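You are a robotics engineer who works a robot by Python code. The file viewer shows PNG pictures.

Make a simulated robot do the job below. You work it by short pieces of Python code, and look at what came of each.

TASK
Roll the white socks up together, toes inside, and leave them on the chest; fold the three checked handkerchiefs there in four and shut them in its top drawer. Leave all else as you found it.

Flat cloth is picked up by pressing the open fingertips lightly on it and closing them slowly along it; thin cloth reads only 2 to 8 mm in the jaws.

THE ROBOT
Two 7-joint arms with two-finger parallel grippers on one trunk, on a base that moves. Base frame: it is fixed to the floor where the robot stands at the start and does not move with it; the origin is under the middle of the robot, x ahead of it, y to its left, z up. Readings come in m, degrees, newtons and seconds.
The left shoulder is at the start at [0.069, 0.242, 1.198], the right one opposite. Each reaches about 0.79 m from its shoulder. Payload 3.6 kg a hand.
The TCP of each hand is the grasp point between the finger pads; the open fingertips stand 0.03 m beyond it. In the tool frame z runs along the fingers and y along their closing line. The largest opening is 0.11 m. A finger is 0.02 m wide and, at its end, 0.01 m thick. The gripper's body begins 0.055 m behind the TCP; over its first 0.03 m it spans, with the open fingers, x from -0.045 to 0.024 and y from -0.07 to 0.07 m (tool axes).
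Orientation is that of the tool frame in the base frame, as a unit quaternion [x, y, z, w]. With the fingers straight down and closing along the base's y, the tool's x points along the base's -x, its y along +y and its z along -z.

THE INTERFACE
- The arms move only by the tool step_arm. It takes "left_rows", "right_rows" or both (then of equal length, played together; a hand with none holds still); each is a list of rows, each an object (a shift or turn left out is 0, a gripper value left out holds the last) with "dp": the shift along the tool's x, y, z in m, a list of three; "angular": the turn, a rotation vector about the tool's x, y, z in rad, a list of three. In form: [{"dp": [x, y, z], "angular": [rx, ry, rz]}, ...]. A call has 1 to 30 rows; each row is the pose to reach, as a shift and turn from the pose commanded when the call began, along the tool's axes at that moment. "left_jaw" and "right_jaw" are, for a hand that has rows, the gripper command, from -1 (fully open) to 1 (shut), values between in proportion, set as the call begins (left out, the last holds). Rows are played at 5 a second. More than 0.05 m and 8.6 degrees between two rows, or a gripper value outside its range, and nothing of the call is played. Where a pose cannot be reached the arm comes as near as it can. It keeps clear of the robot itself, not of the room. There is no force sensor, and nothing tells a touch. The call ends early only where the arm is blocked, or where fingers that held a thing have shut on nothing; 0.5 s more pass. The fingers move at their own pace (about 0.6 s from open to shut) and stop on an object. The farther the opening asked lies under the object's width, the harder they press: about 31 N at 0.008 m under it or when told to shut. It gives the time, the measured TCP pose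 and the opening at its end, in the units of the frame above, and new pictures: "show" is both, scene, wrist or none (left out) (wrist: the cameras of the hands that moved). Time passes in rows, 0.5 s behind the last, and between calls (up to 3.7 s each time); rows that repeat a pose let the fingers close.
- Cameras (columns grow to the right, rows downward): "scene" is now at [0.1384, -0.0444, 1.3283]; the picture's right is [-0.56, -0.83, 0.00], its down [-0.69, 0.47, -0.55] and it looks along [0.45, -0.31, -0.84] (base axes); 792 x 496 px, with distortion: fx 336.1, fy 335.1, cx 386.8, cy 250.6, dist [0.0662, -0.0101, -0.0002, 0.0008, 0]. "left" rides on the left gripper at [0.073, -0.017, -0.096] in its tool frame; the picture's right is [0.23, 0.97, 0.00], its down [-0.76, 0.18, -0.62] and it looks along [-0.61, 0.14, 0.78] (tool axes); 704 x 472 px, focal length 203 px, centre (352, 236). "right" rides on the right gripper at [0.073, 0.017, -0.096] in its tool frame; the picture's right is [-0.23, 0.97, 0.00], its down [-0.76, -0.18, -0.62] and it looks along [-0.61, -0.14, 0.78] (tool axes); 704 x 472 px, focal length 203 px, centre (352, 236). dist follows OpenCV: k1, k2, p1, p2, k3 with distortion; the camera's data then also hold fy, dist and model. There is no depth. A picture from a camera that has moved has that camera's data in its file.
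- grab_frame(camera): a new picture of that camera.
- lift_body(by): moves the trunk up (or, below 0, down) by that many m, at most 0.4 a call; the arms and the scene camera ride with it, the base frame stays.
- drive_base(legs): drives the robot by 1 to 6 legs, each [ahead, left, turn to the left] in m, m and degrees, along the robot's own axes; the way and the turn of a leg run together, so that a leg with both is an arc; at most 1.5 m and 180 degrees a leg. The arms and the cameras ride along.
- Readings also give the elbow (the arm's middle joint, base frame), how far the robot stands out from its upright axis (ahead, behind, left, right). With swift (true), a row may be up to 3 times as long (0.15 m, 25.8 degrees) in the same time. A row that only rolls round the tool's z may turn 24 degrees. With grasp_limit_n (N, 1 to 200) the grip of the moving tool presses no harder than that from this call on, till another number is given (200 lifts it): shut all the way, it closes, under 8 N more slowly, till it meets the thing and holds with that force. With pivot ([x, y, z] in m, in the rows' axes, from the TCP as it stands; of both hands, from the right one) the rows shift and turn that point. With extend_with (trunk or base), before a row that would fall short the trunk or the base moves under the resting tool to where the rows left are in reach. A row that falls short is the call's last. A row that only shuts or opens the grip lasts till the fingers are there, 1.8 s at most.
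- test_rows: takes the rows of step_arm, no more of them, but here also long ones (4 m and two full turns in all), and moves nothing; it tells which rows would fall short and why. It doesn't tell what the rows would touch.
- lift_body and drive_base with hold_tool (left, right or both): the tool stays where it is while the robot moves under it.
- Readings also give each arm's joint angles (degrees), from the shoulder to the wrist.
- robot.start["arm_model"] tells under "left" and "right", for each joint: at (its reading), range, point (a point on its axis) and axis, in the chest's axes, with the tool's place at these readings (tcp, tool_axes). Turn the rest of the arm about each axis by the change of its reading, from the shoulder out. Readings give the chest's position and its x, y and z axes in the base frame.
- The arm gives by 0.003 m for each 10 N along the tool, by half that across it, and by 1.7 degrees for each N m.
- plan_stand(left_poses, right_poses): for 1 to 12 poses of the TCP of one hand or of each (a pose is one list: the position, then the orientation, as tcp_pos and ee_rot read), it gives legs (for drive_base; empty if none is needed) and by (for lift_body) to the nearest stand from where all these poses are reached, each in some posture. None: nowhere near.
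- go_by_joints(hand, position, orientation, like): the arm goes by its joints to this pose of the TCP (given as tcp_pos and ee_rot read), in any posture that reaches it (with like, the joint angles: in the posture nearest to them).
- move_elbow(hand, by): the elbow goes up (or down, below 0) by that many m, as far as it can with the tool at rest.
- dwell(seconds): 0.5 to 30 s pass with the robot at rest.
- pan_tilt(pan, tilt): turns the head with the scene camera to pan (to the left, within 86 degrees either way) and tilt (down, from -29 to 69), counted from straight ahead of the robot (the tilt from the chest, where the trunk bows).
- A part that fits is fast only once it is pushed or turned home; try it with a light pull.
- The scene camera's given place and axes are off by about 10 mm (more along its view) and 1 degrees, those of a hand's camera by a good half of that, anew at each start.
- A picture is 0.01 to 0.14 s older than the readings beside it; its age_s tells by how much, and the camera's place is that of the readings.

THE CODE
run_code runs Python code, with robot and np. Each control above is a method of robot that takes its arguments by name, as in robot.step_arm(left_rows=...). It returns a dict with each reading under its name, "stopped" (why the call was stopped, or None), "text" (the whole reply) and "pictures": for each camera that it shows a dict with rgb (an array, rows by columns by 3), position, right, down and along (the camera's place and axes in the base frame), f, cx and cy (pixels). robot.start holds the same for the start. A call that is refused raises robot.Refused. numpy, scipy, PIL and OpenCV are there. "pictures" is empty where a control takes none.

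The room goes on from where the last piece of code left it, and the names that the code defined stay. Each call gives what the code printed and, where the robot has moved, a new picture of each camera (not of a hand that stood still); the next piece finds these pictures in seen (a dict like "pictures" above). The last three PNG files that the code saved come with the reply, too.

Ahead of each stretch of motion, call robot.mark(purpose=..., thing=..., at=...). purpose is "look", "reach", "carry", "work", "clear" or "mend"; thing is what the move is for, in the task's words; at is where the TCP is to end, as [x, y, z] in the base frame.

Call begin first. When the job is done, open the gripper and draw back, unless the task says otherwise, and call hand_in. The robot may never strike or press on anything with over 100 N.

Request:
begin()

```text
The code runs in /workdir/runs/start0.
clock: 0.0
left_tcp_pos: [0.3506, -0.0394, 0.9398]
left_ee_rot: [-0.003, 1.0, -0.002, 0.003]
left_opening: 0.11
left_joint angles: [99.1, 5.1, -103.7, 107.6, -120.4, 91.4, -104.0]
left_elbow: [0.3819, 0.2411, 1.1978]
right_tcp_pos: [0.2676, -0.3079, 0.874]
right_ee_rot: [-0.001, 1.0, 0.005, -0.001]
right_opening: 0.11
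right_joint angles: [-7.6, 35.9, 2.7, 142.6, 147.0, 164.2, 135.8]
right_elbow: [0.0302, -0.4262, 0.947]
trunk travel left (down, up): [-0.313, 0.45]
robot x, y, heading: [-0.0005, 0.0007, -0.2]
stands out: [0.44, 0.27, 0.31, 0.5]
chest position: [0.0494, -0.0002, 1.1999]
chest axes: [[0.9907, 0.0, -0.1362], [0.0, 1.0, 0.0002], [0.1362, -0.0002, 0.9907]]
head pan, tilt: [-34.3, 56.8]
at 0 s; pictures: scene, right, left
```

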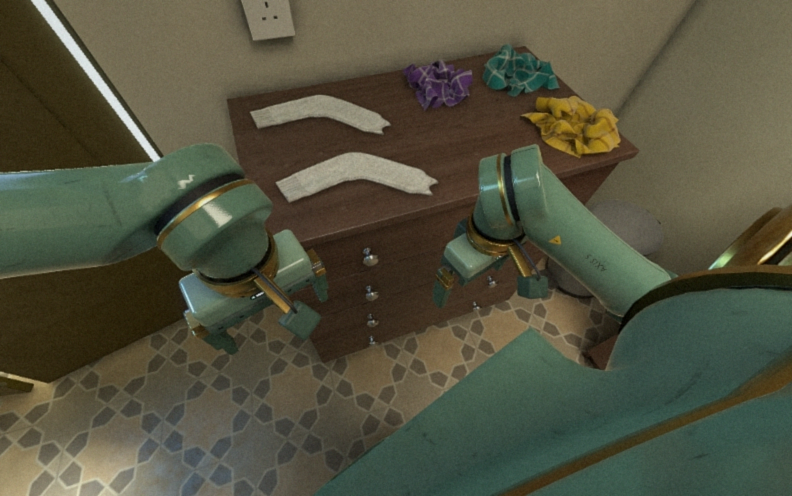

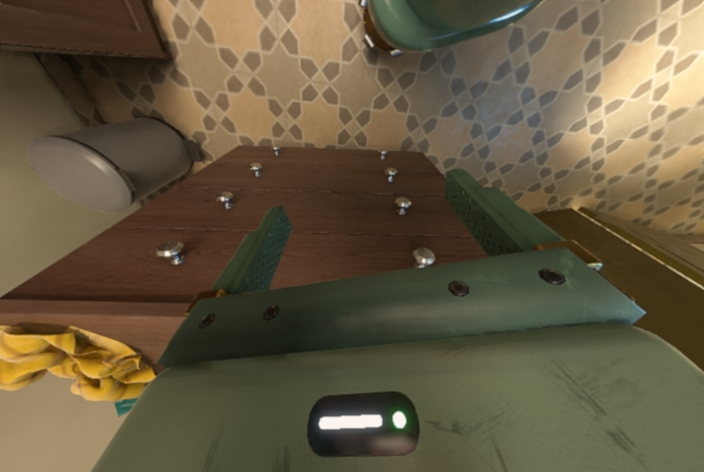

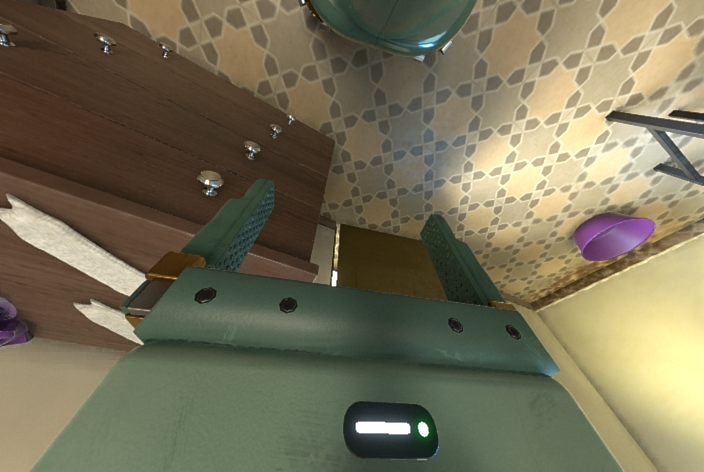

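```python
import pprint, os
s=robot.start
for k,v in s.items():
    if k=='pictures':
        for c,p in v.items():
            print(c,{a:(b if a!='rgb' else b.shape) for a,b in p.items()})
    else: print(k, v)
print(os.listdir('.'))
print([a for a in dir(robot) if not a.startswith('_')])
```

```text
stopped None
text clock: 0.0
left_tcp_pos: [0.3506, -0.0394, 0.9398]
left_ee_rot: [-0.003, 1.0, -0.002, 0.003]
left_opening: 0.11
left_joint angles: [99.1, 5.1, -103.7, 107.6, -120.4, 91.4, -104.0]
left_elbow: [0.3819, 0.2411, 1.1978]
right_tcp_pos: [0.2676, -0.3079, 0.874]
right_ee_rot: [-0.001, 1.0, 0.005, -0.001]
right_opening: 0.11
right_joint angles: [-7.6, 35.9, 2.7, 142.6, 147.0, 164.2, 135.8]
right_elbow: [0.0302, -0.4262, 0.947]
trunk travel left (down, up): [-0.313, 0.45]
robot x, y, heading: [-0.0005, 0.0007, -0.2]
stands out: [0.44, 0.27, 0.31, 0.5]
chest position: [0.0494, -0.0002, 1.1999]
chest axes: [[0.9907, 0.0, -0.1362], [0.0, 1.0, 0.0002], [0.1362, -0.0002, 0.9907]]
head pan, tilt: [-34.3, 56.8]
clock 0.0
left_tcp_pos [0.3506, -0.0394, 0.9398]
left_ee_rot [-0.003, 1.0, -0.002, 0.003]
left_opening 0.11
left_joint angles [99.1, 5.1, -103.7, 107.6, -120.4, 91.4, -104.0]
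left_elbow [0.3819, 0.2411, 1.1978]
right_tcp_pos [0.2676, -0.3079, 0.874]
right_ee_rot [-0.001, 1.0, 0.005, -0.001]
right_opening 0.11
right_joint angles [-7.6, 35.9, 2.7, 142.6, 147.0, 164.2, 135.8]
right_elbow [0.0302, -0.4262, 0.947]
trunk travel left (down, up) [-0.313, 0.45]
robot x, y, heading [-0.0005, 0.0007, -0.2]
stands out [0.44, 0.27, 0.31, 0.5]
chest position [0.0494, -0.0002, 1.1999]
chest axes [[0.9907, 0.0, -0.1362], [0.0, 1.0, 0.0002], [0.1362, -0.0002, 0.9907]]
head pan, tilt [-34.3, 56.8]
scene {'position': array([ 0.1384, -0.0444,  1.3283]), 'right': array([-5.631e-01, -8.264e-01,  1.000e-04]), 'down': array([-0.6919,  0.4715, -0.5468]), 'along': array([ 0.4518, -0.308 , -0.8373]), 'f': 336.1, 'cx': 386.8, 'cy': 250.6, 'fy': 335.1, 'dist': array([ 0.0662, -0.0101, -0.0002,  0.0008,  0.    ]), 'model': 'radial', 'age_s': 0.121, 'rgb': (496, 792, 3)}
right {'position': array([ 0.1958, -0.2925,  0.9704]), 'right': array([0.2235, 0.9747, 0.0093]), 'down': array([ 0.7629, -0.1809,  0.6207]), 'along': array([ 0.6066, -0.1317, -0.784 ]), 'f': 202.8, 'cx': 352.0, 'cy': 236.0, 'age_s': 0.098, 'rgb': (472, 704, 3)}
left {'position': array([ 0.278 , -0.0556,  1.035 ]), 'right': array([-0.2332,  0.9724, -0.005 ]), 'down': array([0.757 , 0.1847, 0.6267]), 'along': array([ 0.6104,  0.1423, -0.7792]), 'f': 202.8, 'cx': 352.0, 'cy': 236.0, 'age_s': 0.119, 'rgb': (472, 704, 3)}
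arm_model {'left': {'at': [99.13, 5.06, -103.65, 107.58, -120.4, 91.36, -104.04], 'range': [[-66.0, 170.0], [-23.0, 147.0], [-147.0, 147.0], [2.0, 144.0], [-164.0, 164.0], [-164.0, 164.0], [-172.0, 172.0]], 'point': [[0.0195, 0.1739, 0.0002], [0.0195, 0.2419, 0.0002], [0.1115, 0.2501, 0.015], [0.3299, 0.2412, 0.0432], [0.3416, 0.1476, 0.022], [0.3063, -0.0383, -0.0283], [0.3141, -0.0386, -0.0828]], 'axis': [[0.0, -1.0, 0.0002], [-0.159, 0.0002, 0.9873], [-0.9834, -0.0881, -0.1584], [0.134, 0.235, -0.9627], [0.1806, 0.9494, 0.2569], [0.7593, 0.2163, 0.6137], [-0.1424, 0.0041, 0.9898]], 'slides': [False, False, False, False, False, False, False], 'tcp': [0.3333, -0.0391, -0.2164], 'tool_axes': [[-0.9898, -0.0049, -0.1424], [-0.0043, 1.0, -0.0048], [0.1424, -0.0041, -0.9898]]}, 'right': {'at': [-7.62, 35.87, 2.71, 142.59, 147.01, 164.23, 135.77], 'range': [[-66.0, 170.0], [-23.0, 147.0], [-147.0, 147.0], [2.0, 144.0], [-164.0, 164.0], [-164.0, 164.0], [-172.0, 172.0]], 'point': [[0.0195, -0.1735, 0.0002], [0.0195, -0.2415, 0.0002], [0.0095, -0.2964, -0.0749], [0.015, -0.4255, -0.2534], [0.0996, -0.396, -0.2171], [0.2345, -0.3094, -0.1046], [0.242, -0.3089, -0.1591]], 'axis': [[0.0, -1.0, 0.0002], [-0.9912, 0.0, 0.1322], [-0.1071, -0.5861, -0.8031], [0.0304, -0.8093, 0.5866], [0.6889, 0.4422, 0.5744], [0.6639, 0.6267, -0.4079], [0.1356, 0.0095, -0.9907]], 'slides': [False, False, False, False, False, False, False], 'tcp': [0.2603, -0.3076, -0.2928], 'tool_axes': [[-0.9908, -0.0025, -0.1356], [-0.0038, 1.0, 0.0091], [0.1356, 0.0095, -0.9907]]}}
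['now.json', '.link', '.new', '.mark', '.shown', 'printed.txt', 'pics']
['Refused', 'start']
at 0 s; pictures: none, as the robot has not moved
```

```python
import cv2
from PIL import Image
from scipy.spatial.transform import Rotation as R, Slerp
def ray(p,uv):
    uv=np.array(uv,float).reshape(-1,2)
    fx=p['f']; fy=p.get('fy',fx)
    K=np.array([[fx,0,p['cx']],[0,fy,p['cy']],[0,0,1]])
    d=np.array(p.get('dist',np.zeros(5)),float)
    n=cv2.undistortPoints(uv.reshape(-1,1,2),K,d).reshape(-1,2)
    return n[:,:1]*np.array(p['right'])+n[:,1:]*np.array(p['down'])+np.array(p['along'])
def onz(p,uv,z):
    r=ray(p,uv); o=np.array(p['position'])
    return o+r*((z-o[2])/r[:,2:3])
def proj(p,X):
    X=np.array(X,float).reshape(-1,3)-np.array(p['position'])
    C=np.stack([X@np.array(p['right']),X@np.array(p['down']),X@np.array(p['along'])],1)
    fx=p['f']; fy=p.get('fy',fx)
    K=np.array([[fx,0,p['cx']],[0,fy,p['cy']],[0,0,1]])
    d=np.array(p.get('dist',np.zeros(5)),float)
    uv,_=cv2.projectPoints(C.reshape(-1,1,3),np.zeros(3),np.zeros(3),K,d)
    return uv.reshape(-1,2)
def tri(obs):
    A=np.zeros((3,3));b=np.zeros(3)
    for p,uv in obs:
        r=ray(p,uv)[0]; r/=np.linalg.norm(r); M=np.eye(3)-np.outer(r,r)
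        A+=M;b+=M@np.array(p['position'])
    X=np.linalg.solve(A,b)
    return X,[ (proj(p,X)[0]-np.array(uv)).round(1) for p,uv in obs]
def crop(p,box,s,name):
    im=Image.fromarray(p['rgb']).crop(box)
    im=im.resize((int(im.width*s),int(im.height*s)),Image.LANCZOS); im.save(name)
np.set_printoptions(precision=4,suppress=True,linewidth=150)
P0=robot.start['pictures']
crop(P0['scene'],(210,20,660,260),3.2,'a.png')
crop(P0['scene'],(280,200,600,380),4,'b.png')
S,Rr,L=P0['scene'],P0['right'],P0['left']
print(tri([(S,(370,257)),(Rr,(424,257)),(L,(209,181))]))
print(tri([(S,(371,294)),(Rr,(403,204)),(L,(252,148))]))
print(tri([(Rr,(170,251)),(L,(3,33))]))
print(tri([(S,(434,187)),(L,(5,207))]))
print(tri([(S,(385,128)),(L,(80,309))]))
```

```text
(array([ 0.4535, -0.2293,  0.7411]), [array([4.8, 1.3]), array([0.4, 5.5]), array([7.3, 0.7])])
(array([ 0.4515, -0.2274,  0.5744]), [array([5.6, 0.8]), array([0.9, 4.3]), array([5.5, 1. ])])
(array([ 0.3295, -0.523 ,  0.7295]), [array([ 49. , -18.9]), array([-115.6,  -35.5])])
(array([ 0.4616, -0.3724,  0.8587]), [array([-0.3, -0.3]), array([-0.4, -0.7])])
(array([ 0.6414, -0.3853,  0.8704]), [array([1.1, 0.5]), array([1.3, 1.3])])
at 0 s; pictures: a.png, b.png
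```

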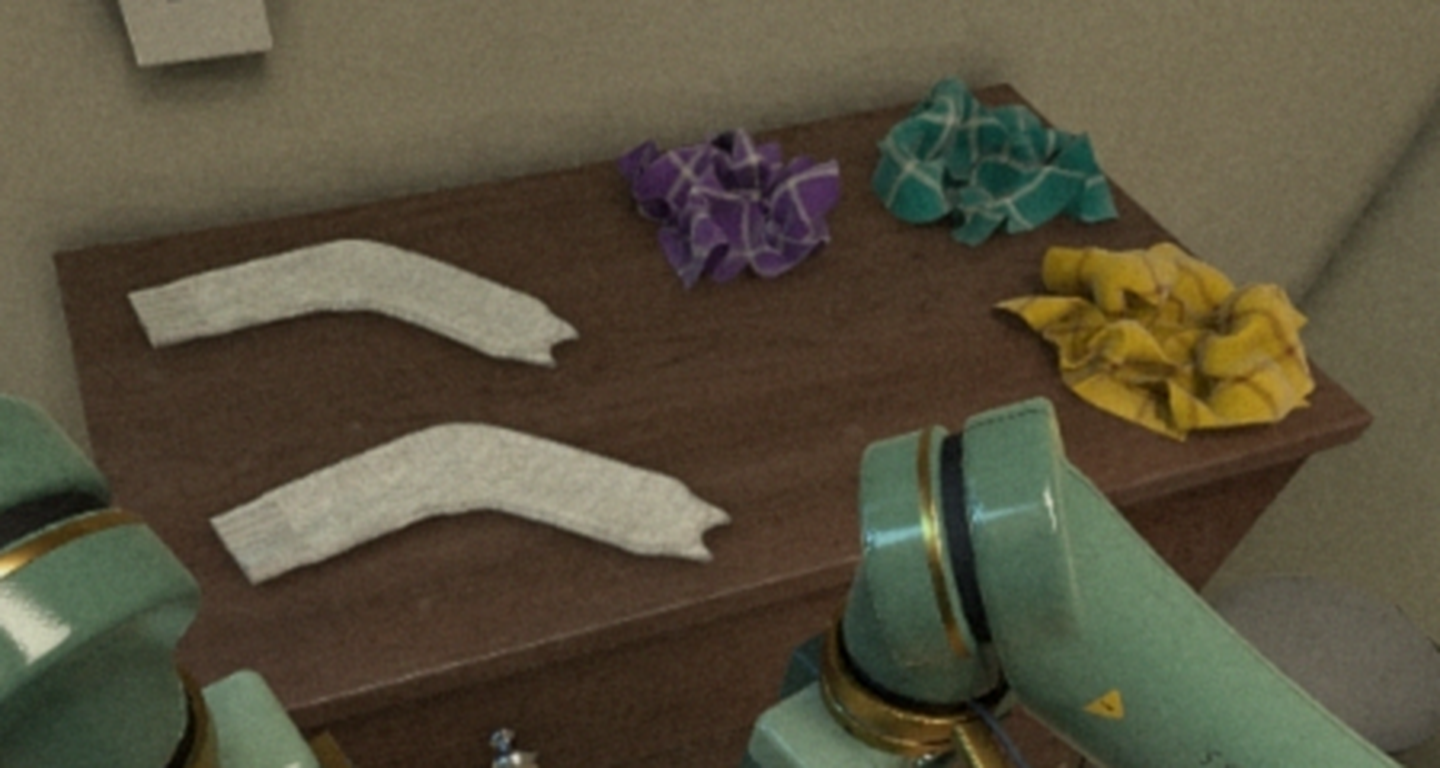

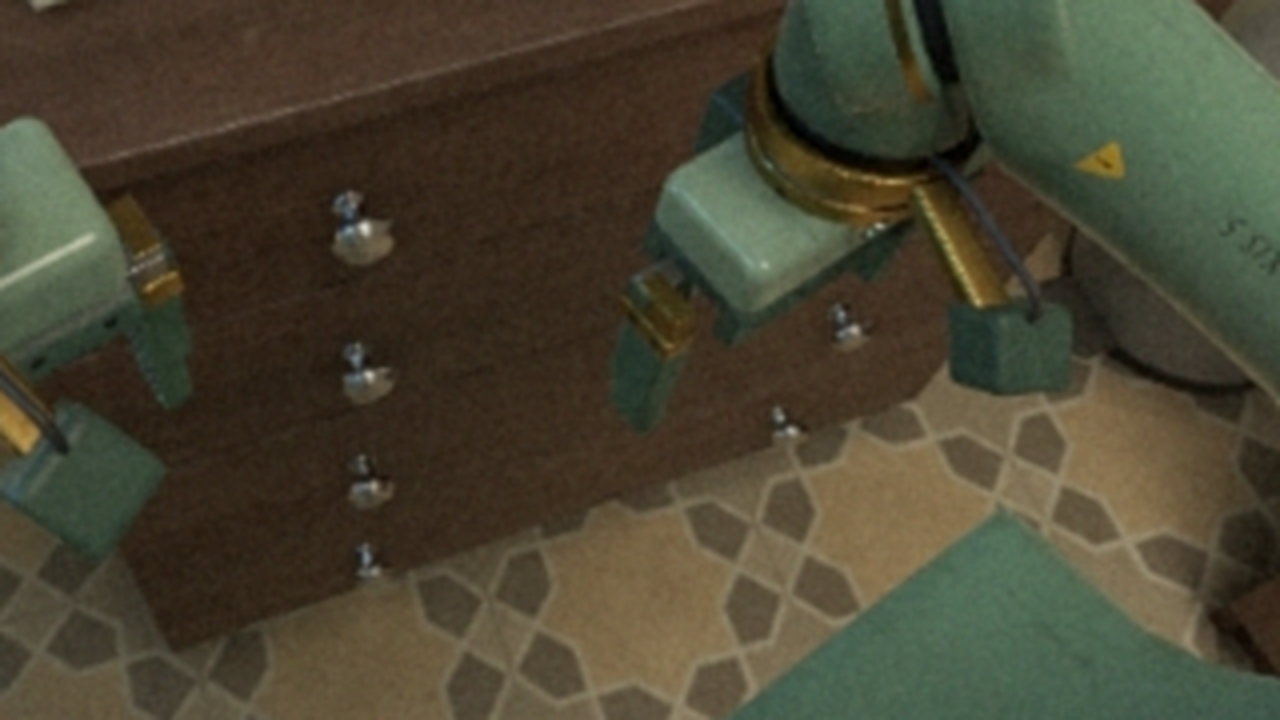

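```python
for z in (0.83,0.85,0.86):
    print(z)
    print(onz(S,[(227,99.5),(525,46),(639,150),(304,241),(478,197),(241,165)],z))
    print('L',onz(L,[(318,264),(150,203),(0,157)],z))
    print('R',onz(Rr,[(0,312),(180,315)],z))
print('floor',onz(S,[(323,362),(508,300)],0), onz(Rr,[(240,146),(422,152)],0), onz(L,[(335,140)],0))
crop(L,(0,0,400,360),3,'a.png')
crop(Rr,(0,0,500,420),2.6,'b.png')
```

```text
0.83
[[ 0.988  -0.1544  0.83  ]
 [ 0.7562 -0.9327  0.83  ]
 [ 0.3181 -0.8087  0.83  ]
 [ 0.5082 -0.1163  0.83  ]
 [ 0.4106 -0.4465  0.83  ]
 [ 0.7555 -0.0966  0.83  ]]
L [[ 0.5014 -0.0542  0.83  ]
 [ 0.4463 -0.2559  0.83  ]
 [ 0.4235 -0.3824  0.83  ]]
R [[ 0.3206 -0.7604  0.83  ]
 [ 0.3781 -0.5551  0.83  ]]
0.85
[[ 0.9539 -0.15    0.85  ]
 [ 0.7314 -0.897   0.85  ]
 [ 0.3109 -0.778   0.85  ]
 [ 0.4933 -0.1134  0.85  ]
 [ 0.3997 -0.4304  0.85  ]
 [ 0.7308 -0.0945  0.85  ]]
L [[ 0.4796 -0.0543  0.85  ]
 [ 0.4299 -0.2364  0.85  ]
 [ 0.4093 -0.3505  0.85  ]]
R [[ 0.3028 -0.6937  0.85  ]
 [ 0.3521 -0.5177  0.85  ]]
0.86
[[ 0.9369 -0.1478  0.86  ]
 [ 0.719  -0.8792  0.86  ]
 [ 0.3073 -0.7627  0.86  ]
 [ 0.4859 -0.112   0.86  ]
 [ 0.3943 -0.4223  0.86  ]
 [ 0.7184 -0.0935  0.86  ]]
L [[ 0.4687 -0.0544  0.86  ]
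 [ 0.4217 -0.2266  0.86  ]
 [ 0.4022 -0.3346  0.86  ]]
R [[ 0.294  -0.6604  0.86  ]
 [ 0.3391 -0.499   0.86  ]]
floor [[ 0.5689 -0.0405  0.    ]
 [ 0.3554 -0.818   0.    ]] [[ 0.3276 -0.83    0.    ]
 [ 0.5396 -0.031   0.    ]] [[ 0.5394 -0.0812  0.    ]]
at 0 s; pictures: a.png, b.png
```

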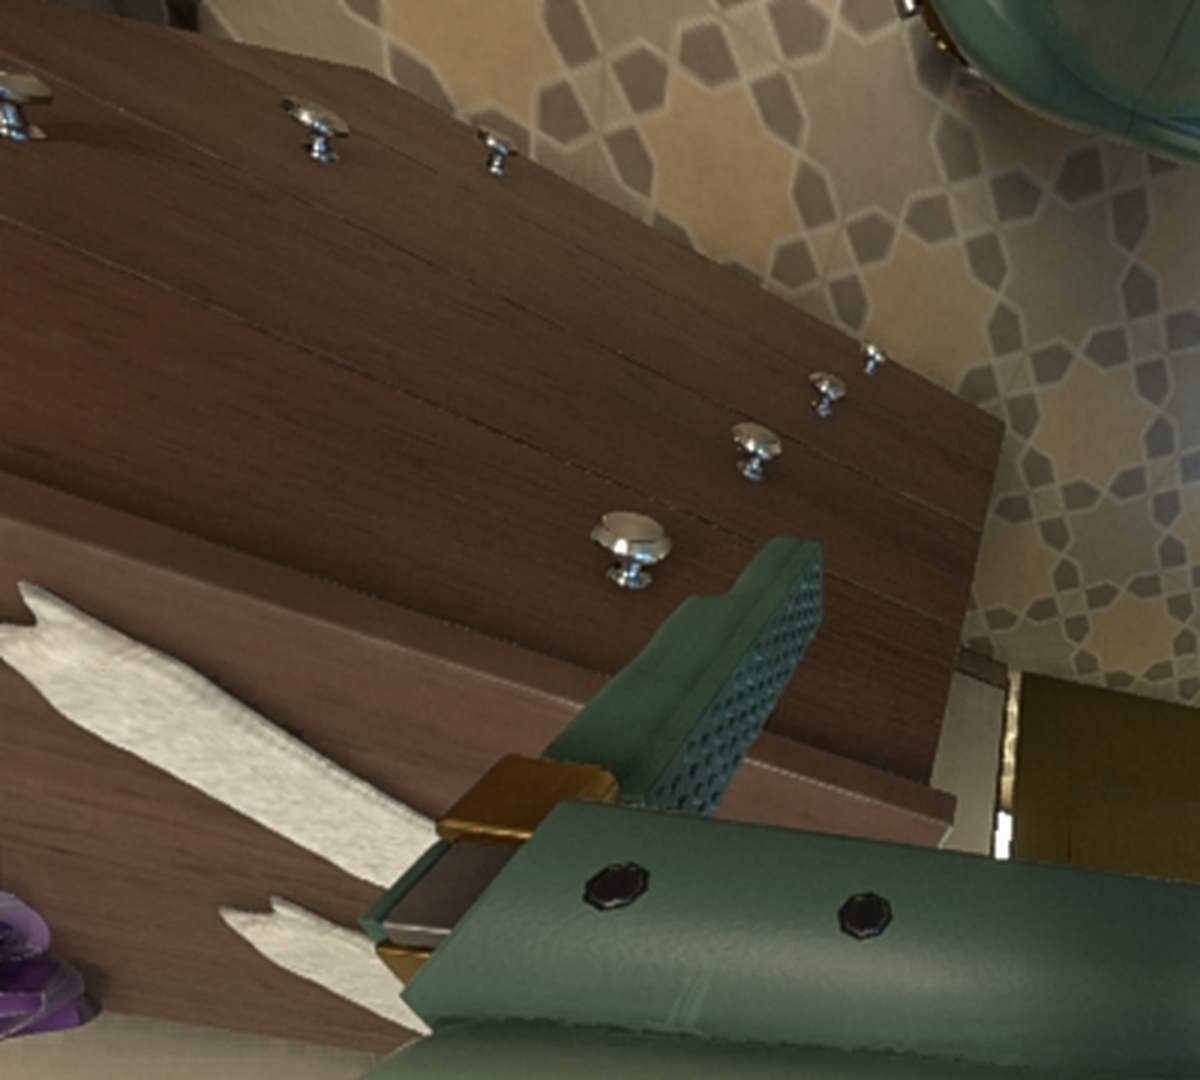

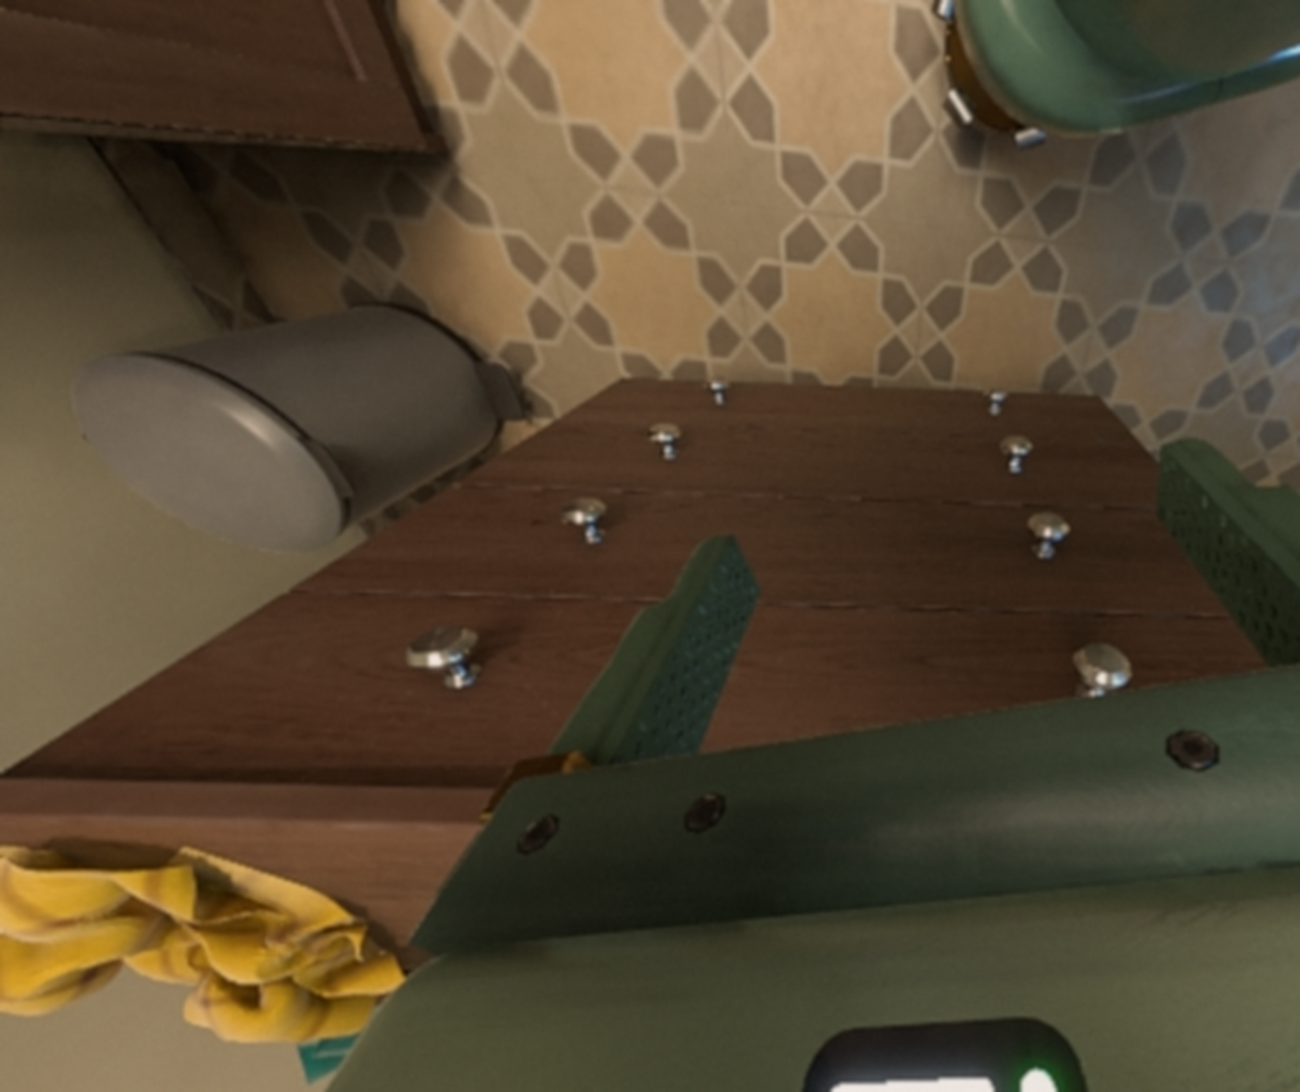

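```python
print('wardrobe',onz(Rr,[(171,58),(150,0),(36,53)],0), onz(S,[(582,356),(597,368)],0))
print('bin',onz(Rr,[(200,155),(150,118)],0), onz(S,[(575,296)],0))
print('base',onz(Rr,[(395,55),(365,30),(450,45)],0.05),onz(L,[(420,60),(305,10),(470,15)],0.05))
print('door',onz(S,[(50,382),(180,320)],0),onz(L,[(340,225),(420,240)],0))
z=0.84
print('sock1',onz(S,[(277,183),(290,202),(355,152),(357,180),(438,182),(431,195)],z))
print('sock2',onz(S,[(251,112),(258,128),(319,95),(320,117),(390,124),(383,134)],z))
print('hk',onz(S,[(440,88),(520,75),(575,128)],z+0.015))
print(open('now.json').read()[:600])
print(os.listdir('pics'))
```

```text
wardrobe [[ 0.0053 -0.9042  0.    ]
 [-0.1268 -0.8637 -0.    ]
 [-0.1114 -1.3548  0.    ]] [[ 0.0344 -0.8783  0.    ]
 [-0.0239 -0.8868  0.    ]]
bin [[ 0.3213 -1.0304  0.    ]
 [ 0.1454 -1.1308  0.    ]] [[ 0.2132 -1.0641  0.    ]]
base [[ 0.1773 -0.1296  0.05  ]
 [ 0.0955 -0.2179  0.05  ]
 [ 0.1932  0.0514  0.05  ]] [[ 0.1852  0.1735  0.05  ]
 [ 0.1585 -0.2483  0.05  ]
 [ 0.0425  0.2852  0.05  ]]
door [[1.0696 0.7877 0.    ]
 [1.0496 0.3539 0.    ]] [[1.0205 0.0396 0.    ]
 [1.0149 0.5801 0.    ]]
sock1 [[ 0.6565 -0.1347  0.84  ]
 [ 0.5972 -0.1341  0.84  ]
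 [ 0.6481 -0.3097  0.84  ]
 [ 0.5756 -0.2701  0.84  ]
 [ 0.4798 -0.4005  0.84  ]
 [ 0.4604 -0.3676  0.84  ]]
sock2 [[ 0.8964 -0.1805  0.84  ]
 [ 0.8344 -0.1709  0.84  ]
 [ 0.87   -0.343   0.84  ]
 [ 0.7939 -0.3045  0.84  ]
 [ 0.683  -0.4243  0.84  ]
 [ 0.6632 -0.3918  0.84  ]]
hk [[ 0.7088 -0.5877  0.855 ]
 [ 0.6369 -0.7802  0.855 ]
 [ 0.4267 -0.7266  0.855 ]]
{"scene": "pics/001_scene", "right": "pics/001_right", "left": "pics/001_left"}
['001_scene.png', '001_right.png', '000_scene.png', '000_left.json', '001_right.json', '000_left.png', '000_scene.json', '000_right.png', '001_left.png', '001_left.json', '001_scene.json', '000_right.json']
at 0 s; pictures: none, as the robot has not moved
```

```python
from scipy.optimize import least_squares
AM=robot.start['arm_model']
ST=dict(robot.start)
def fk_chest(h,q):
    m=AM[h]; dq=np.radians(np.array(q,float)-np.array(m['at']))
    Rm=np.eye(3); t=np.zeros(3); pts=[]
    for i in range(7):
        a=np.array(m['axis'][i]); a=a/np.linalg.norm(a); p=np.array(m['point'][i])
        pts.append(Rm@p+t)
        Ri=R.from_rotvec(a*dq[i]).as_matrix()
        t=Rm@(p-Ri@p)+t; Rm=Rm@Ri
    T=R.from_matrix(np.array(m['tool_axes']).T).as_matrix()
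    return Rm@np.array(m['tcp'])+t, Rm@T, np.array(pts)
def chest(st=None):
    st=st or ST
    return np.array(st['chest position']), R.from_matrix(np.array(st['chest axes']).T).as_matrix()
def fk(h,q,ch=None):
    c,C=ch or chest(); p,T,pts=fk_chest(h,q)
    return c+C@p, C@T, c+pts@C.T
for h in('left','right'):
    p,T,pts=fk(h,ST[h+'_joint angles']); print(p,ST[h+'_tcp_pos'],R.from_matrix(T).as_quat(),pts[3],ST[h+'_elbow'])
    print(fk_chest(h,[0]*7))
```

```text
[ 0.35   -0.0387  0.9397] [0.3506, -0.0394, 0.9398] [-0.0032  1.     -0.0012  0.0027] [0.3821 0.2412 1.1976] [0.3819, 0.2411, 1.1978]
(array([ 0.0197,  0.2417, -0.7898]), array([[-1.    ,  0.0003,  0.0002],
       [ 0.0003,  1.    , -0.0003],
       [-0.0002, -0.0003, -1.    ]]), array([[ 0.0195,  0.1739,  0.0002],
       [ 0.0195,  0.2419,  0.0002],
       [ 0.0195,  0.2418, -0.0934],
       [ 0.0487,  0.2417, -0.3118],
       [ 0.0196,  0.2417, -0.404 ],
       [ 0.0197,  0.2416, -0.5998],
       [ 0.0197,  0.2416, -0.6549]]))
[ 0.2676 -0.3079  0.8744] [0.2676, -0.3079, 0.874] [-0.0013  1.      0.0044  0.0001] [ 0.0299 -0.4258  0.9468] [0.0302, -0.4262, 0.947]
(array([ 0.0197, -0.2417, -0.7898]), array([[-1.    ,  0.0001,  0.0002],
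       [ 0.0001,  1.    , -0.0001],
       [-0.0002, -0.0001, -1.    ]]), array([[ 0.0195, -0.1735,  0.0002],
       [ 0.0195, -0.2415,  0.0002],
       [ 0.0196, -0.2416, -0.0934],
       [ 0.0487, -0.2416, -0.3118],
       [ 0.0196, -0.2416, -0.404 ],
       [ 0.0197, -0.2416, -0.5998],
       [ 0.0196, -0.2417, -0.6548]]))
at 0 s; pictures: none, as the robot has not moved
```

```python
LO=np.array([r[0] for r in AM['left']['range']]);HI=np.array([r[1] for r in AM['left']['range']])
def ik(h,p,T,q0,ch=None,wreg=0.0005):
    q0=np.clip(np.array(q0,float),LO+1,HI-1)
    def f(q):
        pp,TT,_=fk(h,q,ch)
        return np.r_[(pp-p)*10,R.from_matrix(TT@T.T).as_rotvec(),np.radians(q-q0)*wreg]
    r=least_squares(f,q0,bounds=(LO,HI),x_scale=57.,max_nfev=80)
    e=f(r.x); return r.x,np.linalg.norm(e[:3])/10,np.degrees(np.linalg.norm(e[3:6]))
HD=np.radians(-15.0); O=np.array([0.505,-0.055,0.])
def setframe(hd,o):
    global HD,O,CF
    HD=hd;O=np.array(o,float);CF=R.from_euler('z',hd).as_matrix()
setframe(HD,O)
def W(u,w=None,z=None):
    v=np.array(u if w is None else [u,w,z],float); return v@CF.T+O
def C(X): return (np.array(X,float)-O)@CF
DOWN=np.array([[-1,0,0],[0,1,0],[0,0,-1.]])
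def ori(yaw=0,pitch=0,roll=0):
    # chest frame; pitch>0 leans the fingers forward (tool -x), roll leans them to tool +y
    return CF@R.from_euler('z',yaw,degrees=True).as_matrix()@R.from_euler('y',-pitch,degrees=True).as_matrix()@R.from_euler('x',roll,degrees=True).as_matrix()@DOWN
def chest_at(u,w,dz=0):
    c,Cc=chest(robot.start); return W(u,w,0)+CF@(c+[0,0,dz]),CF@Cc
qL=[20,30,-20,90,0,100,0];qR=[20,30,-20,90,0,100,0]
for u0 in(-0.30,-0.33):
  for w0 in (-0.25,-0.3):
    ch=chest_at(u0,w0)
    for pit in (0,15,25):
        a=ik('left',W(0.38,-0.05,0.87),ori(0,pit),robot.start['left_joint angles'],ch)
        b=ik('right',W(0.28,-0.27,0.87),ori(-40,pit),robot.start['right_joint angles'],ch)
        print(u0,w0,pit,a[0].round(),round(a[1],4),b[0].round(),round(b[1],4))
```

```text
-0.3 -0.25 0 [  93.    9. -122.   34.  -90.   70. -172.] 0.0071 [ 56. -23.   1.  54. 121. 133. 172.] 0.0171
-0.3 -0.25 15 [  87.   15. -101.   42. -113.   70. -170.] 0.0 [ 50. -23.  -8.  63. 117. 130. 172.] 0.0198
-0.3 -0.25 25 [  89.   22. -107.   57. -120.   58. -150.] 0.0 [ 46. -23. -12.  67. 114. 126. 172.] 0.0215
-0.3 -0.3 0 [  94.   15. -123.   38.  -90.   68. -172.] 0.0075 [ 57. -23.  -5.  51. 133. 128. 172.] 0.0274
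-0.3 -0.3 15 [  94.   19. -122.   43.  -90.   60. -172.] 0.0001 [ 51. -23. -13.  60. 127. 126. 172.] 0.0295
-0.3 -0.3 25 [  89.   28. -106.   58. -118.   56. -155.] 0.0 [ 48. -23. -18.  64. 123. 124. 172.] 0.0305
-0.33 -0.25 0 [  91.    6. -121.   27.  -90.   65. -172.] 0.0128 [ 61. -23.   9.  46. 127. 121. 172.] 0.02
-0.33 -0.25 15 [  90.    8. -120.   29.  -90.   60. -172.] 0.0034 [ 54. -23.  -2.  56. 124. 119. 172.] 0.0217
-0.33 -0.25 25 [  84.   15.  -96.   40. -121.   61. -164.] 0.0 [ 50. -23.  -7.  62. 122. 116. 172.] 0.0227
-0.33 -0.3 0 [  92.   12. -122.   31.  -90.   64. -172.] 0.0127 [ 62. -23.   4.  42. 140. 115. 172.] 0.0275
-0.33 -0.3 15 [  91.   14. -121.   33.  -90.   57. -172.] 0.004 [ 55. -23.  -7.  53. 136. 114. 172.] 0.0292
-0.33 -0.3 25 [  86.   20. -101.   41. -113.   57. -168.] 0.0 [ 51. -23. -12.  59. 132. 112. 172.] 0.0299
at 0 s; pictures: none, as the robot has not moved
```

```python
def zero_axes(h):
    m=AM[h]; dq=np.radians(-np.array(m['at'])); Rm=np.eye(3); ax=[]
    for i in range(7):
        a=np.array(m['axis'][i]); a=a/np.linalg.norm(a); ax.append(Rm@a)
        Rm=Rm@R.from_rotvec(a*dq[i]).as_matrix()
    return np.array(ax)
ZA={h:zero_axes(h) for h in('left','right')}
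print(ZA)
ZP={h:fk_chest(h,[0]*7) for h in ZA}
def rot(a,t):
    K=np.array([[0,-a[2],a[1]],[a[2],0,-a[0]],[-a[1],a[0],0]])
    return np.eye(3)+np.sin(t)*K+(1-np.cos(t))*K@K
def sp1(a,p,q):
    p=p-a*(a@p);q=q-a*(a@q); return np.arctan2(a@np.cross(p,q),p@q)
def sp2(a1,a2,p,q):
    # rot(a1,t1)rot(a2,t2)p=q
    d=a1@a2; al=(d*(a2@p)-a1@q)/(d*d-1); be=(d*(a1@q)-a2@p)/(d*d-1); n=np.cross(a1,a2)
    g=(p@p-al*al-be*be-2*al*be*d)/(n@n)
    if g<-1e-5: return []
    g=np.sqrt(max(g,0)); out=[]
    for s in(1,-1):
        c=al*a1+be*a2+s*g*n; out.append((sp1(a1,c,q),sp1(a2,p,c)))
    return out
def ikall(h,p,T,ch=None,q3s=np.arange(-140,141,10),lim=True):
    c,Cc=ch or chest(); p=Cc.T@(np.array(p)-c); T=Cc.T@T
    A=ZA[h]; p0,T0,pts=ZP[h]; sh=pts[1]; el=pts[3]; wr=pts[5]
    wv=p-T[:,2]*0.19-sh; d=np.linalg.norm(wv)
    qs=np.radians(np.linspace(12,150,277))
    if h not in DT: DT[h]=np.array([np.linalg.norm(el+rot(A[3],t)@(wr-el)-sh) for t in qs])
    if d>DT[h][0] or d<DT[h][-1]: return []
    q4=np.interp(-d,-DT[h],qs); out=[]
    v=el+rot(A[3],q4)@(wr-el)-sh; v*=d/np.linalg.norm(v)
    for q3 in np.radians(q3s):
        for q1,q2 in sp2(A[0],A[1],rot(A[2],q3)@v,wv):
            if not(LO[0]<np.degrees(q1)<HI[0] and LO[1]<np.degrees(q2)<HI[1]): continue
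            R4=rot(A[0],q1)@rot(A[1],q2)@rot(A[2],q3)@rot(A[3],q4)
            M=R4.T@T@T0.T
            for q5,q6 in sp2(A[4],A[5],A[6],M@A[6]):
                N=(rot(A[4],q5)@rot(A[5],q6)).T@M
                q7=sp1(A[6],np.array([1.,0,0]),N@np.array([1.,0,0]))
                q=np.degrees([q1,q2,q3,q4,q5,q6,q7])
                if not lim or (np.all(q>=LO) and np.all(q<=HI)): out.append(q)
    return out
DT={}
def show_ik(h,p,T,ch=None,step=20):
    for q in ikall(h,p,T,ch,np.arange(-140,141,step)):
        print('  ',q.round(),'elbow',C(fk(h,q,ch)[2][3]).round(2))
ch=chest_at(-0.31,-0.27)
print('L');show_ik('left',W(0.37,-0.05,0.87),ori(0,15),ch)
print('R');show_ik('right',W(0.28,-0.27,0.87),ori(-40,0),ch)
print('L mid');show_ik('left',W(0.15,-0.1,0.87),ori(0,0),ch)
print('R mid');show_ik('right',W(0.15,-0.4,0.87),ori(0,0),ch)
```

```text
{'left': array([[ 0.    , -1.    ,  0.0002],
       [ 1.    ,  0.    ,  0.0003],
       [-0.0004,  0.0003,  1.    ],
       [-0.0001, -1.    ,  0.0003],
       [-0.0003,  0.0003,  1.    ],
       [-0.0003, -0.8658,  0.5005],
       [-0.0002,  0.0003,  1.    ]]), 'right': array([[ 0.    , -1.    ,  0.0002],
       [-1.    , -0.    , -0.0004],
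       [ 0.0004, -0.0002, -1.    ],
       [-0.0001, -1.    ,  0.0002],
       [ 0.0003, -0.0002, -1.    ],
       [ 0.    , -0.866 , -0.5   ],
       [ 0.0002, -0.0001, -1.    ]])}
L
   [  99.   11. -140.   42.  139.  -54.   37.] elbow [0.07 0.01 1.18]
   [  99.   11. -140.   42.  -69.   54. -171.] elbow [0.07 0.01 1.18]
   [  93.   16. -120.   42.  121.  -62.   44.] elbow [0.06 0.03 1.16]
   [  93.   16. -120.   42.  -93.   62. -170.] elbow [0.06 0.03 1.16]
   [  87.   18. -100.   42.  105.  -70.   47.] elbow [0.06 0.04 1.13]
   [  87.   18. -100.   42. -114.   70. -172.] elbow [0.06 0.04 1.13]
   [ 80.  18. -80.  42.  91. -79.  48.] elbow [0.05 0.04 1.11]
   [ 73.  16. -60.  42.  77. -87.  48.] elbow [0.04 0.03 1.08]
   [ 68.  11. -40.  42.  63. -94.  45.] elbow [0.04 0.01 1.06]
   [ 64.   5. -20.  42.  47. -98.  40.] elbow [ 0.03 -0.01  1.05]
   [ 63.  -2.   0.  42.  29. -99.  32.] elbow [ 0.03 -0.04  1.04]
   [ 63.  -2.   0.  42. 148.  99. 151.] elbow [ 0.03 -0.04  1.04]
   [ 64.  -9.  20.  42.   9. -97.  24.] elbow [ 0.03 -0.07  1.05]
   [ 64.  -9.  20.  42. 130.  97. 144.] elbow [ 0.03 -0.07  1.05]
   [ 68. -16.  40.  42. -10. -92.  15.] elbow [ 0.03 -0.09  1.06]
   [ 68. -16.  40.  42. 114.  92. 140.] elbow [ 0.03 -0.09  1.06]
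   [ 73. -20.  60.  42. -30. -86.   7.] elbow [ 0.04 -0.11  1.09]
   [ 73. -20.  60.  42. 100.  86. 137.] elbow [ 0.04 -0.11  1.09]
   [ 80. -22.  80.  42. -49. -78.   0.] elbow [ 0.05 -0.12  1.11]
   [ 80. -22.  80.  42.  87.  78. 136.] elbow [ 0.05 -0.12  1.11]
   [ 87. -22. 100.  42. -68. -69.  -4.] elbow [ 0.05 -0.12  1.14]
   [ 87. -22. 100.  42.  73.  69. 138.] elbow [ 0.05 -0.12  1.14]
   [ 93. -20. 120.  42. -89. -61.  -6.] elbow [ 0.06 -0.11  1.16]
   [ 93. -20. 120.  42.  58.  61. 142.] elbow [ 0.06 -0.11  1.16]
   [  99.  -16.  140.   42. -112.  -53.   -4.] elbow [ 0.06 -0.09  1.18]
   [ 99. -16. 140.  42.  39.  53. 148.] elbow [ 0.06 -0.09  1.18]
R
   [  97.  -14. -140.   34.  155.  -75.   99.] elbow [ 0.06 -0.42  1.17]
   [  97.  -14. -140.   34.  -67.   75. -123.] elbow [ 0.06 -0.42  1.17]
   [  92.  -10. -120.   34.  135.  -82.  105.] elbow [ 0.06 -0.43  1.15]
   [  92.  -10. -120.   34.  -92.   82. -122.] elbow [ 0.06 -0.43  1.15]
   [  86.   -8. -100.   34.  117.  -90.  110.] elbow [ 0.06 -0.44  1.13]
   [  86.   -8. -100.   34. -116.   90. -124.] elbow [ 0.06 -0.44  1.13]
   [ 80.  -8. -80.  34. 100. -99. 112.] elbow [ 0.05 -0.44  1.11]
   [  80.   -8.  -80.   34. -140.   99. -128.] elbow [ 0.05 -0.44  1.11]
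   [  74.  -10.  -60.   34.   83. -107.  112.] elbow [ 0.04 -0.43  1.09]
   [  69.  -14.  -40.   34.   65. -112.  110.] elbow [ 0.03 -0.42  1.07]
   [  66.  -19.  -20.   34.   46. -115.  106.] elbow [ 0.02 -0.4   1.07]
   [  66.  -19.  -20.   34.  149.  115. -151.] elbow [ 0.02 -0.4   1.07]
L mid
   [ 114.   24. -140.  103.  113.  -53.   82.] elbow [0.05 0.08 1.26]
   [ 114.   24. -140.  103.  -95.   53. -126.] elbow [0.05 0.08 1.26]
   [ 101.   34. -120.  103.  106.  -73.   89.] elbow [0.03 0.13 1.2 ]
   [ 101.   34. -120.  103. -114.   73. -131.] elbow [0.03 0.13 1.2 ]
   [  86.   38. -100.  103.  103.  -90.   93.] elbow [0.01 0.14 1.14]
   [  86.   38. -100.  103. -130.   90. -140.] elbow [0.01 0.14 1.14]
   [  71.   38.  -80.  103.  102. -106.   96.] elbow [-0.01  0.14  1.08]
   [  71.   38.  -80.  103. -146.  106. -151.] elbow [-0.01  0.14  1.08]
   [  56.   34.  -60.  103.  101. -124.  100.] elbow [-0.03  0.13  1.03]
   [  43.   24.  -40.  103.  102. -147.  105.] elbow [-0.06  0.08  0.97]
   [ 43.  24. -40. 103. 163. 147. 166.] elbow [-0.06  0.08  0.97]
R mid
   [ 114.   17. -140.  100.  116.  -51.   85.] elbow [ 0.06 -0.58  1.26]
   [ 114.   17. -140.  100.  -91.   51. -122.] elbow [ 0.06 -0.58  1.26]
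   [ 101.   27. -120.  100.  108.  -72.   93.] elbow [ 0.05 -0.63  1.2 ]
   [ 101.   27. -120.  100. -113.   72. -127.] elbow [ 0.05 -0.63  1.2 ]
   [  86.   32. -100.  100.  104.  -91.   98.] elbow [ 0.03 -0.65  1.14]
   [  86.   32. -100.  100. -130.   91. -136.] elbow [ 0.03 -0.65  1.14]
   [  71.   32.  -80.  100.  102. -109.  101.] elbow [ 0.01 -0.65  1.07]
   [  71.   32.  -80.  100. -148.  109. -148.] elbow [ 0.01 -0.65  1.07]
   [  56.   27.  -60.  100.  100. -128.  105.] elbow [-0.02 -0.63  1.02]
   [  43.   17.  -40.  100.  102. -153.  111.] elbow [-0.05 -0.58  0.96]
   [ 43.  17. -40. 100. 153. 153. 162.] elbow [-0.05 -0.58  0.96]
at 0 s; pictures: none, as the robot has not moved
```

```python
def quat(T): return R.from_matrix(T).as_quat().tolist()
def jpath(h,q0,q1,n=8):
    for s in np.linspace(0,1,n+1):
        p,T,pts=fk(h,np.array(q0)*(1-s)+np.array(q1)*s)
        print('  tip',C(p+0.03*T[:,2]).round(3),'z',(CF.T@T[:,2]).round(2),'el',C(pts[3]).round(2))
tg={'left':np.array([0.33,0.28,1.02]),'right':np.array([0.31,-0.30,1.02])}
Q={}
for h in tg:
    s=[q for q in ikall(h,tg[h],DOWN,None,[-90,-80,-70]) if q[5]<0]
    for q in s: print(h,q.round(),fk(h,q)[2][3])
    Q[h]=s[1]; jpath(h,ST[h+'_joint angles'],Q[h])
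```

```text
left [ 101.   73.  -90.  139.  129. -111.  102.] [0.1873 0.5317 1.2032]
left [  91.   73.  -80.  139.  130. -115.  105.] [0.188  0.5314 1.1892]
left [  82.   72.  -70.  139.  132. -120.  107.] [0.1889 0.5302 1.1746]
  tip [-0.154 -0.024  0.91 ] z [ 0.01 -0.   -1.  ] el [-0.2   0.25  1.2 ]
  tip [-0.207 -0.08   0.954] z [-0.26 -0.45 -0.85] el [-0.21  0.3   1.19]
  tip [-0.202 -0.12   1.047] z [-0.25 -0.84 -0.49] el [-0.23  0.34  1.19]
  tip [-0.136 -0.11   1.133] z [ 0.07 -0.99 -0.14] el [-0.26  0.38  1.19]
  tip [-0.051 -0.04   1.164] z [ 0.51 -0.86 -0.05] el [-0.29  0.41  1.18]
  tip [-0.008  0.064  1.127] z [ 0.78 -0.57 -0.26] el [-0.33  0.44  1.18]
  tip [-0.039  0.162  1.057] z [ 0.74 -0.28 -0.62] el [-0.37  0.46  1.18]
  tip [-0.136  0.233  1.003] z [ 0.41 -0.09 -0.91] el [-0.41  0.47  1.19]
  tip [-0.256  0.278  0.99 ] z [ 0.  0. -1.] el [-0.46  0.48  1.19]
right [ 101.   80.  -90.  143.  129. -111.   99.] [ 0.1534 -0.5434  1.2018]
right [  91.   79.  -80.  143.  130. -114.  101.] [ 0.1539 -0.5432  1.1929]
right [  82.   79.  -70.  143.  131. -117.  102.] [ 0.1545 -0.5428  1.1835]
  tip [-0.164 -0.305  0.844] z [-0.    0.01 -1.  ] el [-0.36 -0.48  0.95]
  tip [-0.016 -0.31   0.918] z [ 0.61 -0.14 -0.78] el [-0.3  -0.49  0.96]
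  tip [ 0.072 -0.253  1.06 ] z [ 0.97  0.02 -0.25] el [-0.25 -0.49  0.98]
  tip [ 0.055 -0.157  1.194] z [0.88 0.4  0.27] el [-0.22 -0.5   1.02]
  tip [-0.039 -0.066  1.249] z [0.43 0.79 0.44] el [-0.19 -0.51  1.06]
  tip [-0.144 -0.025  1.206] z [-0.06  0.98  0.17] el [-0.18 -0.52  1.1 ]
  tip [-0.198 -0.057  1.106] z [-0.32  0.88 -0.35] el [-0.18 -0.53  1.14]
  tip [-0.184 -0.155  1.017] z [-0.26  0.51 -0.82] el [-0.19 -0.55  1.17]
  tip [-0.125 -0.287  0.99 ] z [ 0. -0. -1.] el [-0.21 -0.56  1.19]
at 0 s; pictures: none, as the robot has not moved
```

```python
CMD={}
def sync(h):
    CMD[h]=(np.array(ST[h+'_tcp_pos'],float),R.from_quat(ST[h+'_ee_rot']).as_matrix())
def upd(r,quiet=False):
    for k,v in r.items():
        if k not in('pictures',): ST[k]=v
    if r.get('stopped'): print('STOPPED:',r['stopped'])
    if not quiet: rep()
    return r
def rep(hs=('left','right')):
    for h in hs:
        T=CF.T@R.from_quat(ST[h+'_ee_rot']).as_matrix()
        print(h,'C',C(ST[h+'_tcp_pos']).round(4),'z',T[:,2].round(2),'y',T[:,1].round(2),'open',ST[h+'_opening'],'q',np.round(ST[h+'_joint angles']).astype(int))
    print('t',ST['clock'],'chest',ST['chest position'])
for h in('left','right'): sync(h)
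def byj(h,p,T,like):
    r=robot.go_by_joints(hand=h,position=[float(x) for x in p],orientation=quat(T),like=[float(x) for x in like]); upd(r); sync(h); return r
p=np.array([0.39,0.29,1.03])
q=[q for q in ikall('left',p,DOWN,None,[-80]) if q[5]<0][0]; print(q)
robot.mark(purpose='reach',thing='white socks',at=p.tolist())
try:
    r=byj('left',p,DOWN,q); print(r['text'])
except robot.Refused as e: print('REF',e)
```

```text
[  93.1731   67.3997  -80.      125.8381  131.5416 -117.7362   98.0138]
left C [-0.2002  0.3037  1.0297] z [ 0.  0. -1.] y [-0.26  0.97  0.  ] open 0.11 q [  94   68  -81  126  131 -117   98]
right C [-0.1642 -0.3055  0.8741] z [-0.    0.01 -1.  ] y [-0.26  0.97  0.01] open 0.11 q [ -8  36   3 142 147 164 136]
t 5.2 chest [0.0491, -0.0002, 1.2008]
clock: 5.2
left_tcp_pos: [0.3902, 0.2902, 1.0297]
left_ee_rot: [0.0, 1.0, 0.001, 0.002]
left_opening: 0.11
left_joint angles: [93.5, 67.5, -80.6, 126.0, 131.0, -117.3, 97.8]
left_elbow: [0.2138, 0.5191, 1.1921]
right_tcp_pos: [0.2673, -0.3076, 0.8741]
right_ee_rot: [-0.001, 1.0, 0.005, -0.001]
right_opening: 0.11
right_joint angles: [-7.7, 35.7, 2.7, 142.5, 146.8, 164.2, 135.6]
right_elbow: [0.0291, -0.4251, 0.9471]
trunk travel left (down, up): [-0.313, 0.45]
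robot x, y, heading: [-0.0005, 0.0007, -0.2]
stands out: [0.44, 0.27, 0.59, 0.5]
chest position: [0.0491, -0.0002, 1.2008]
chest axes: [[0.9908, 0.0, -0.1355], [0.0, 1.0, 0.0], [0.1355, 0.0, 0.9908]]
head pan, tilt: [-34.3, 56.8]
at 5 s; pictures: scene, left
```

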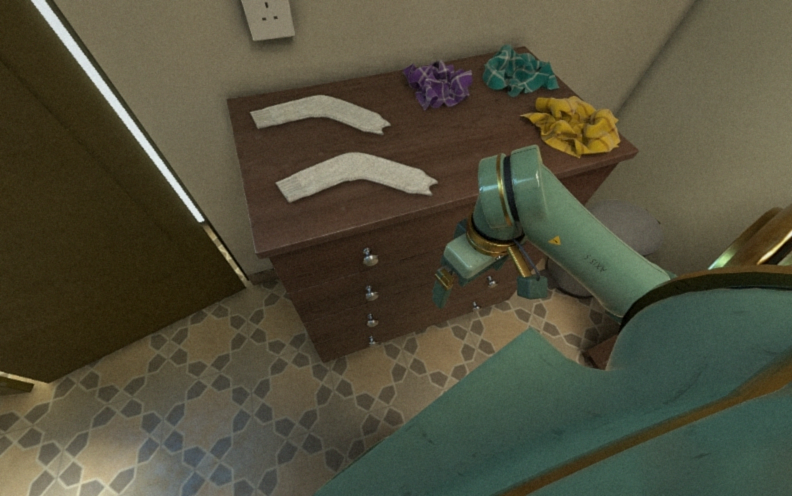

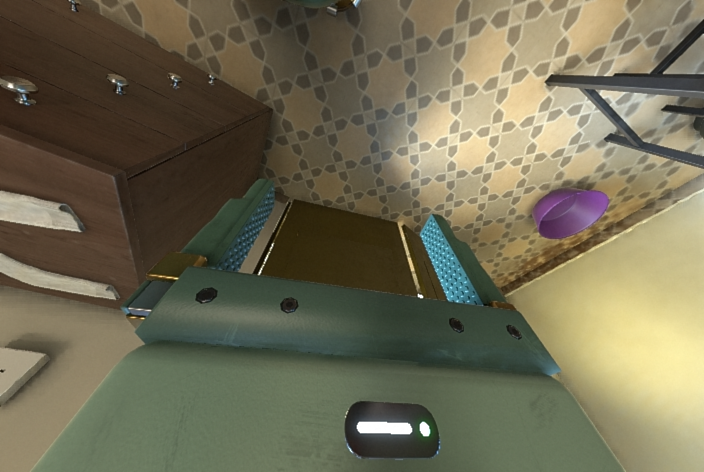

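```python
S1,L1=seen['scene'],seen['left']
crop(L1,(0,150,180,320),6,'a.png')
print(tri([(S1,(256,253)),(L1,(114,175)),(L,(315,277))]))
print(tri([(S1,(227,99.5)),(L1,(122,307))]))
print(tri([(S1,(290,202)),(L1,(68,205))]))
print(tri([(S1,(277,183)),(L1,(81,231))]))
def path_rows(h,poses):
    p0,T0=CMD[h]
    return [{'dp':(T0.T@(p-p0)).tolist(),'angular':R.from_matrix(T0.T@T).as_rotvec().tolist()} for p,T in poses]
def seg(a,b,n,ease=False):
    (p0,T0),(p1,T1)=a,b; rv=R.from_matrix(T0.T@T1).as_rotvec(); out=[]
    for i in range(1,n+1):
        s=i/n
        if ease: s=0.5*s+0.5*(s*s*(3-2*s))
        out.append((p0+(p1-p0)*s,T0@R.from_rotvec(rv*s).as_matrix()))
    return out
def nrows(a,b,v=0.04,w=8.0):
    return max(1,int(np.ceil(max(np.linalg.norm(b[0]-a[0])/v,np.degrees(R.from_matrix(a[1].T@b[1]).magnitude())/w)-1e-6)))
def jaw(op): return float(np.clip(1-2*op/0.11,-1,1))
def play(left=None,right=None,lo=None,ro=None,quiet=False,**kw):
    # left/right: lists of (p,T) in the base frame, one per row
    n=max(len(left or []),len(right or [])); Ps={}
    for h,l in(('left',left),('right',right)):
        if l: Ps[h]=list(l)+[l[-1]]*(n-len(l))
    k=int(np.ceil(n/30)); m=int(np.ceil(n/k)); r=None
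    for i in range(0,n,m):
        a=dict(kw)
        for h in Ps:
            a[h+'_rows']=path_rows(h,Ps[h][i:i+m]); o=lo if h=='left' else ro
            if o is not None: a[h+'_jaw']=jaw(o)
        r=robot.step_arm(**a); upd(r,True); bad=False
        for h in Ps:
            tp=Ps[h][i:i+m][-1]; CMD[h]=tp
            e=np.array(ST[h+'_tcp_pos'])-tp[0]; ea=np.degrees((R.from_quat(ST[h+'_ee_rot'])*R.from_matrix(tp[1]).inv()).magnitude())
            if not quiet: print(h,'err',(e@CF).round(4),'deg',round(ea,1))
            if np.linalg.norm(e)>0.012 or ea>4: bad=True
        if r.get('stopped') or bad:
            print(r['text'][:700]); 
            for h in Ps: sync(h)
            rep(tuple(Ps)); raise RuntimeError('move fell short')
    if not quiet: rep(tuple(Ps))
    return r
p=np.array([0.37,-0.30,1.03])
q=[q for q in ikall('right',p,DOWN,None,[-80]) if q[5]<0][0]; print(q)
jpath('right',ST['right_joint angles'],q,12)
```

```text
(array([ 0.5187, -0.0449,  0.8379]), [array([6.6, 0.4]), array([-2.2,  4.6]), array([ 7. , -0.3])])
(array([ 0.8552, -0.1411,  0.883 ]), [array([ 6.9, 10.7]), array([-3.7, 10.3])])
(array([ 0.5865, -0.1327,  0.8433]), [array([1.5, 2.8]), array([-1. ,  3.4])])
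(array([ 0.6347, -0.1318,  0.8518]), [array([1.8, 3.2]), array([-1.1,  3.8])])
[  92.9741   71.5372  -80.      129.8361  131.5411 -116.9574   97.4714]
  tip [-0.164 -0.305  0.845] z [-0.    0.01 -1.  ] el [-0.36 -0.48  0.95]
  tip [-0.062 -0.316  0.879] z [ 0.4  -0.13 -0.91] el [-0.32 -0.48  0.95]
  tip [ 0.028 -0.299  0.951] z [ 0.75 -0.13 -0.64] el [-0.29 -0.48  0.96]
  tip [ 0.083 -0.256  1.046] z [ 0.96 -0.   -0.28] el [-0.25 -0.48  0.98]
  tip [ 0.092 -0.193  1.141] z [0.97 0.23 0.09] el [-0.23 -0.48  1.  ]
  tip [ 0.06  -0.124  1.212] z [0.79 0.5  0.35] el [-0.2  -0.49  1.02]
  tip [-0.001 -0.063  1.242] z [0.48 0.76 0.44] el [-0.18 -0.49  1.05]
  tip [-0.068 -0.022  1.228] z [0.15 0.94 0.32] el [-0.17 -0.5   1.07]
  tip [-0.122 -0.012  1.179] z [-0.13  0.99  0.04] el [-0.16 -0.5   1.1 ]
  tip [-0.148 -0.037  1.111] z [-0.28  0.9  -0.33] el [-0.16 -0.51  1.13]
  tip [-0.143 -0.095  1.047] z [-0.29  0.68 -0.67] el [-0.16 -0.52  1.15]
  tip [-0.112 -0.177  1.006] z [-0.18  0.36 -0.91] el [-0.17 -0.53  1.17]
  tip [-0.067 -0.272  1.   ] z [ 0.  0. -1.] el [-0.18 -0.54  1.19]
at 5 s; pictures: a.png
```

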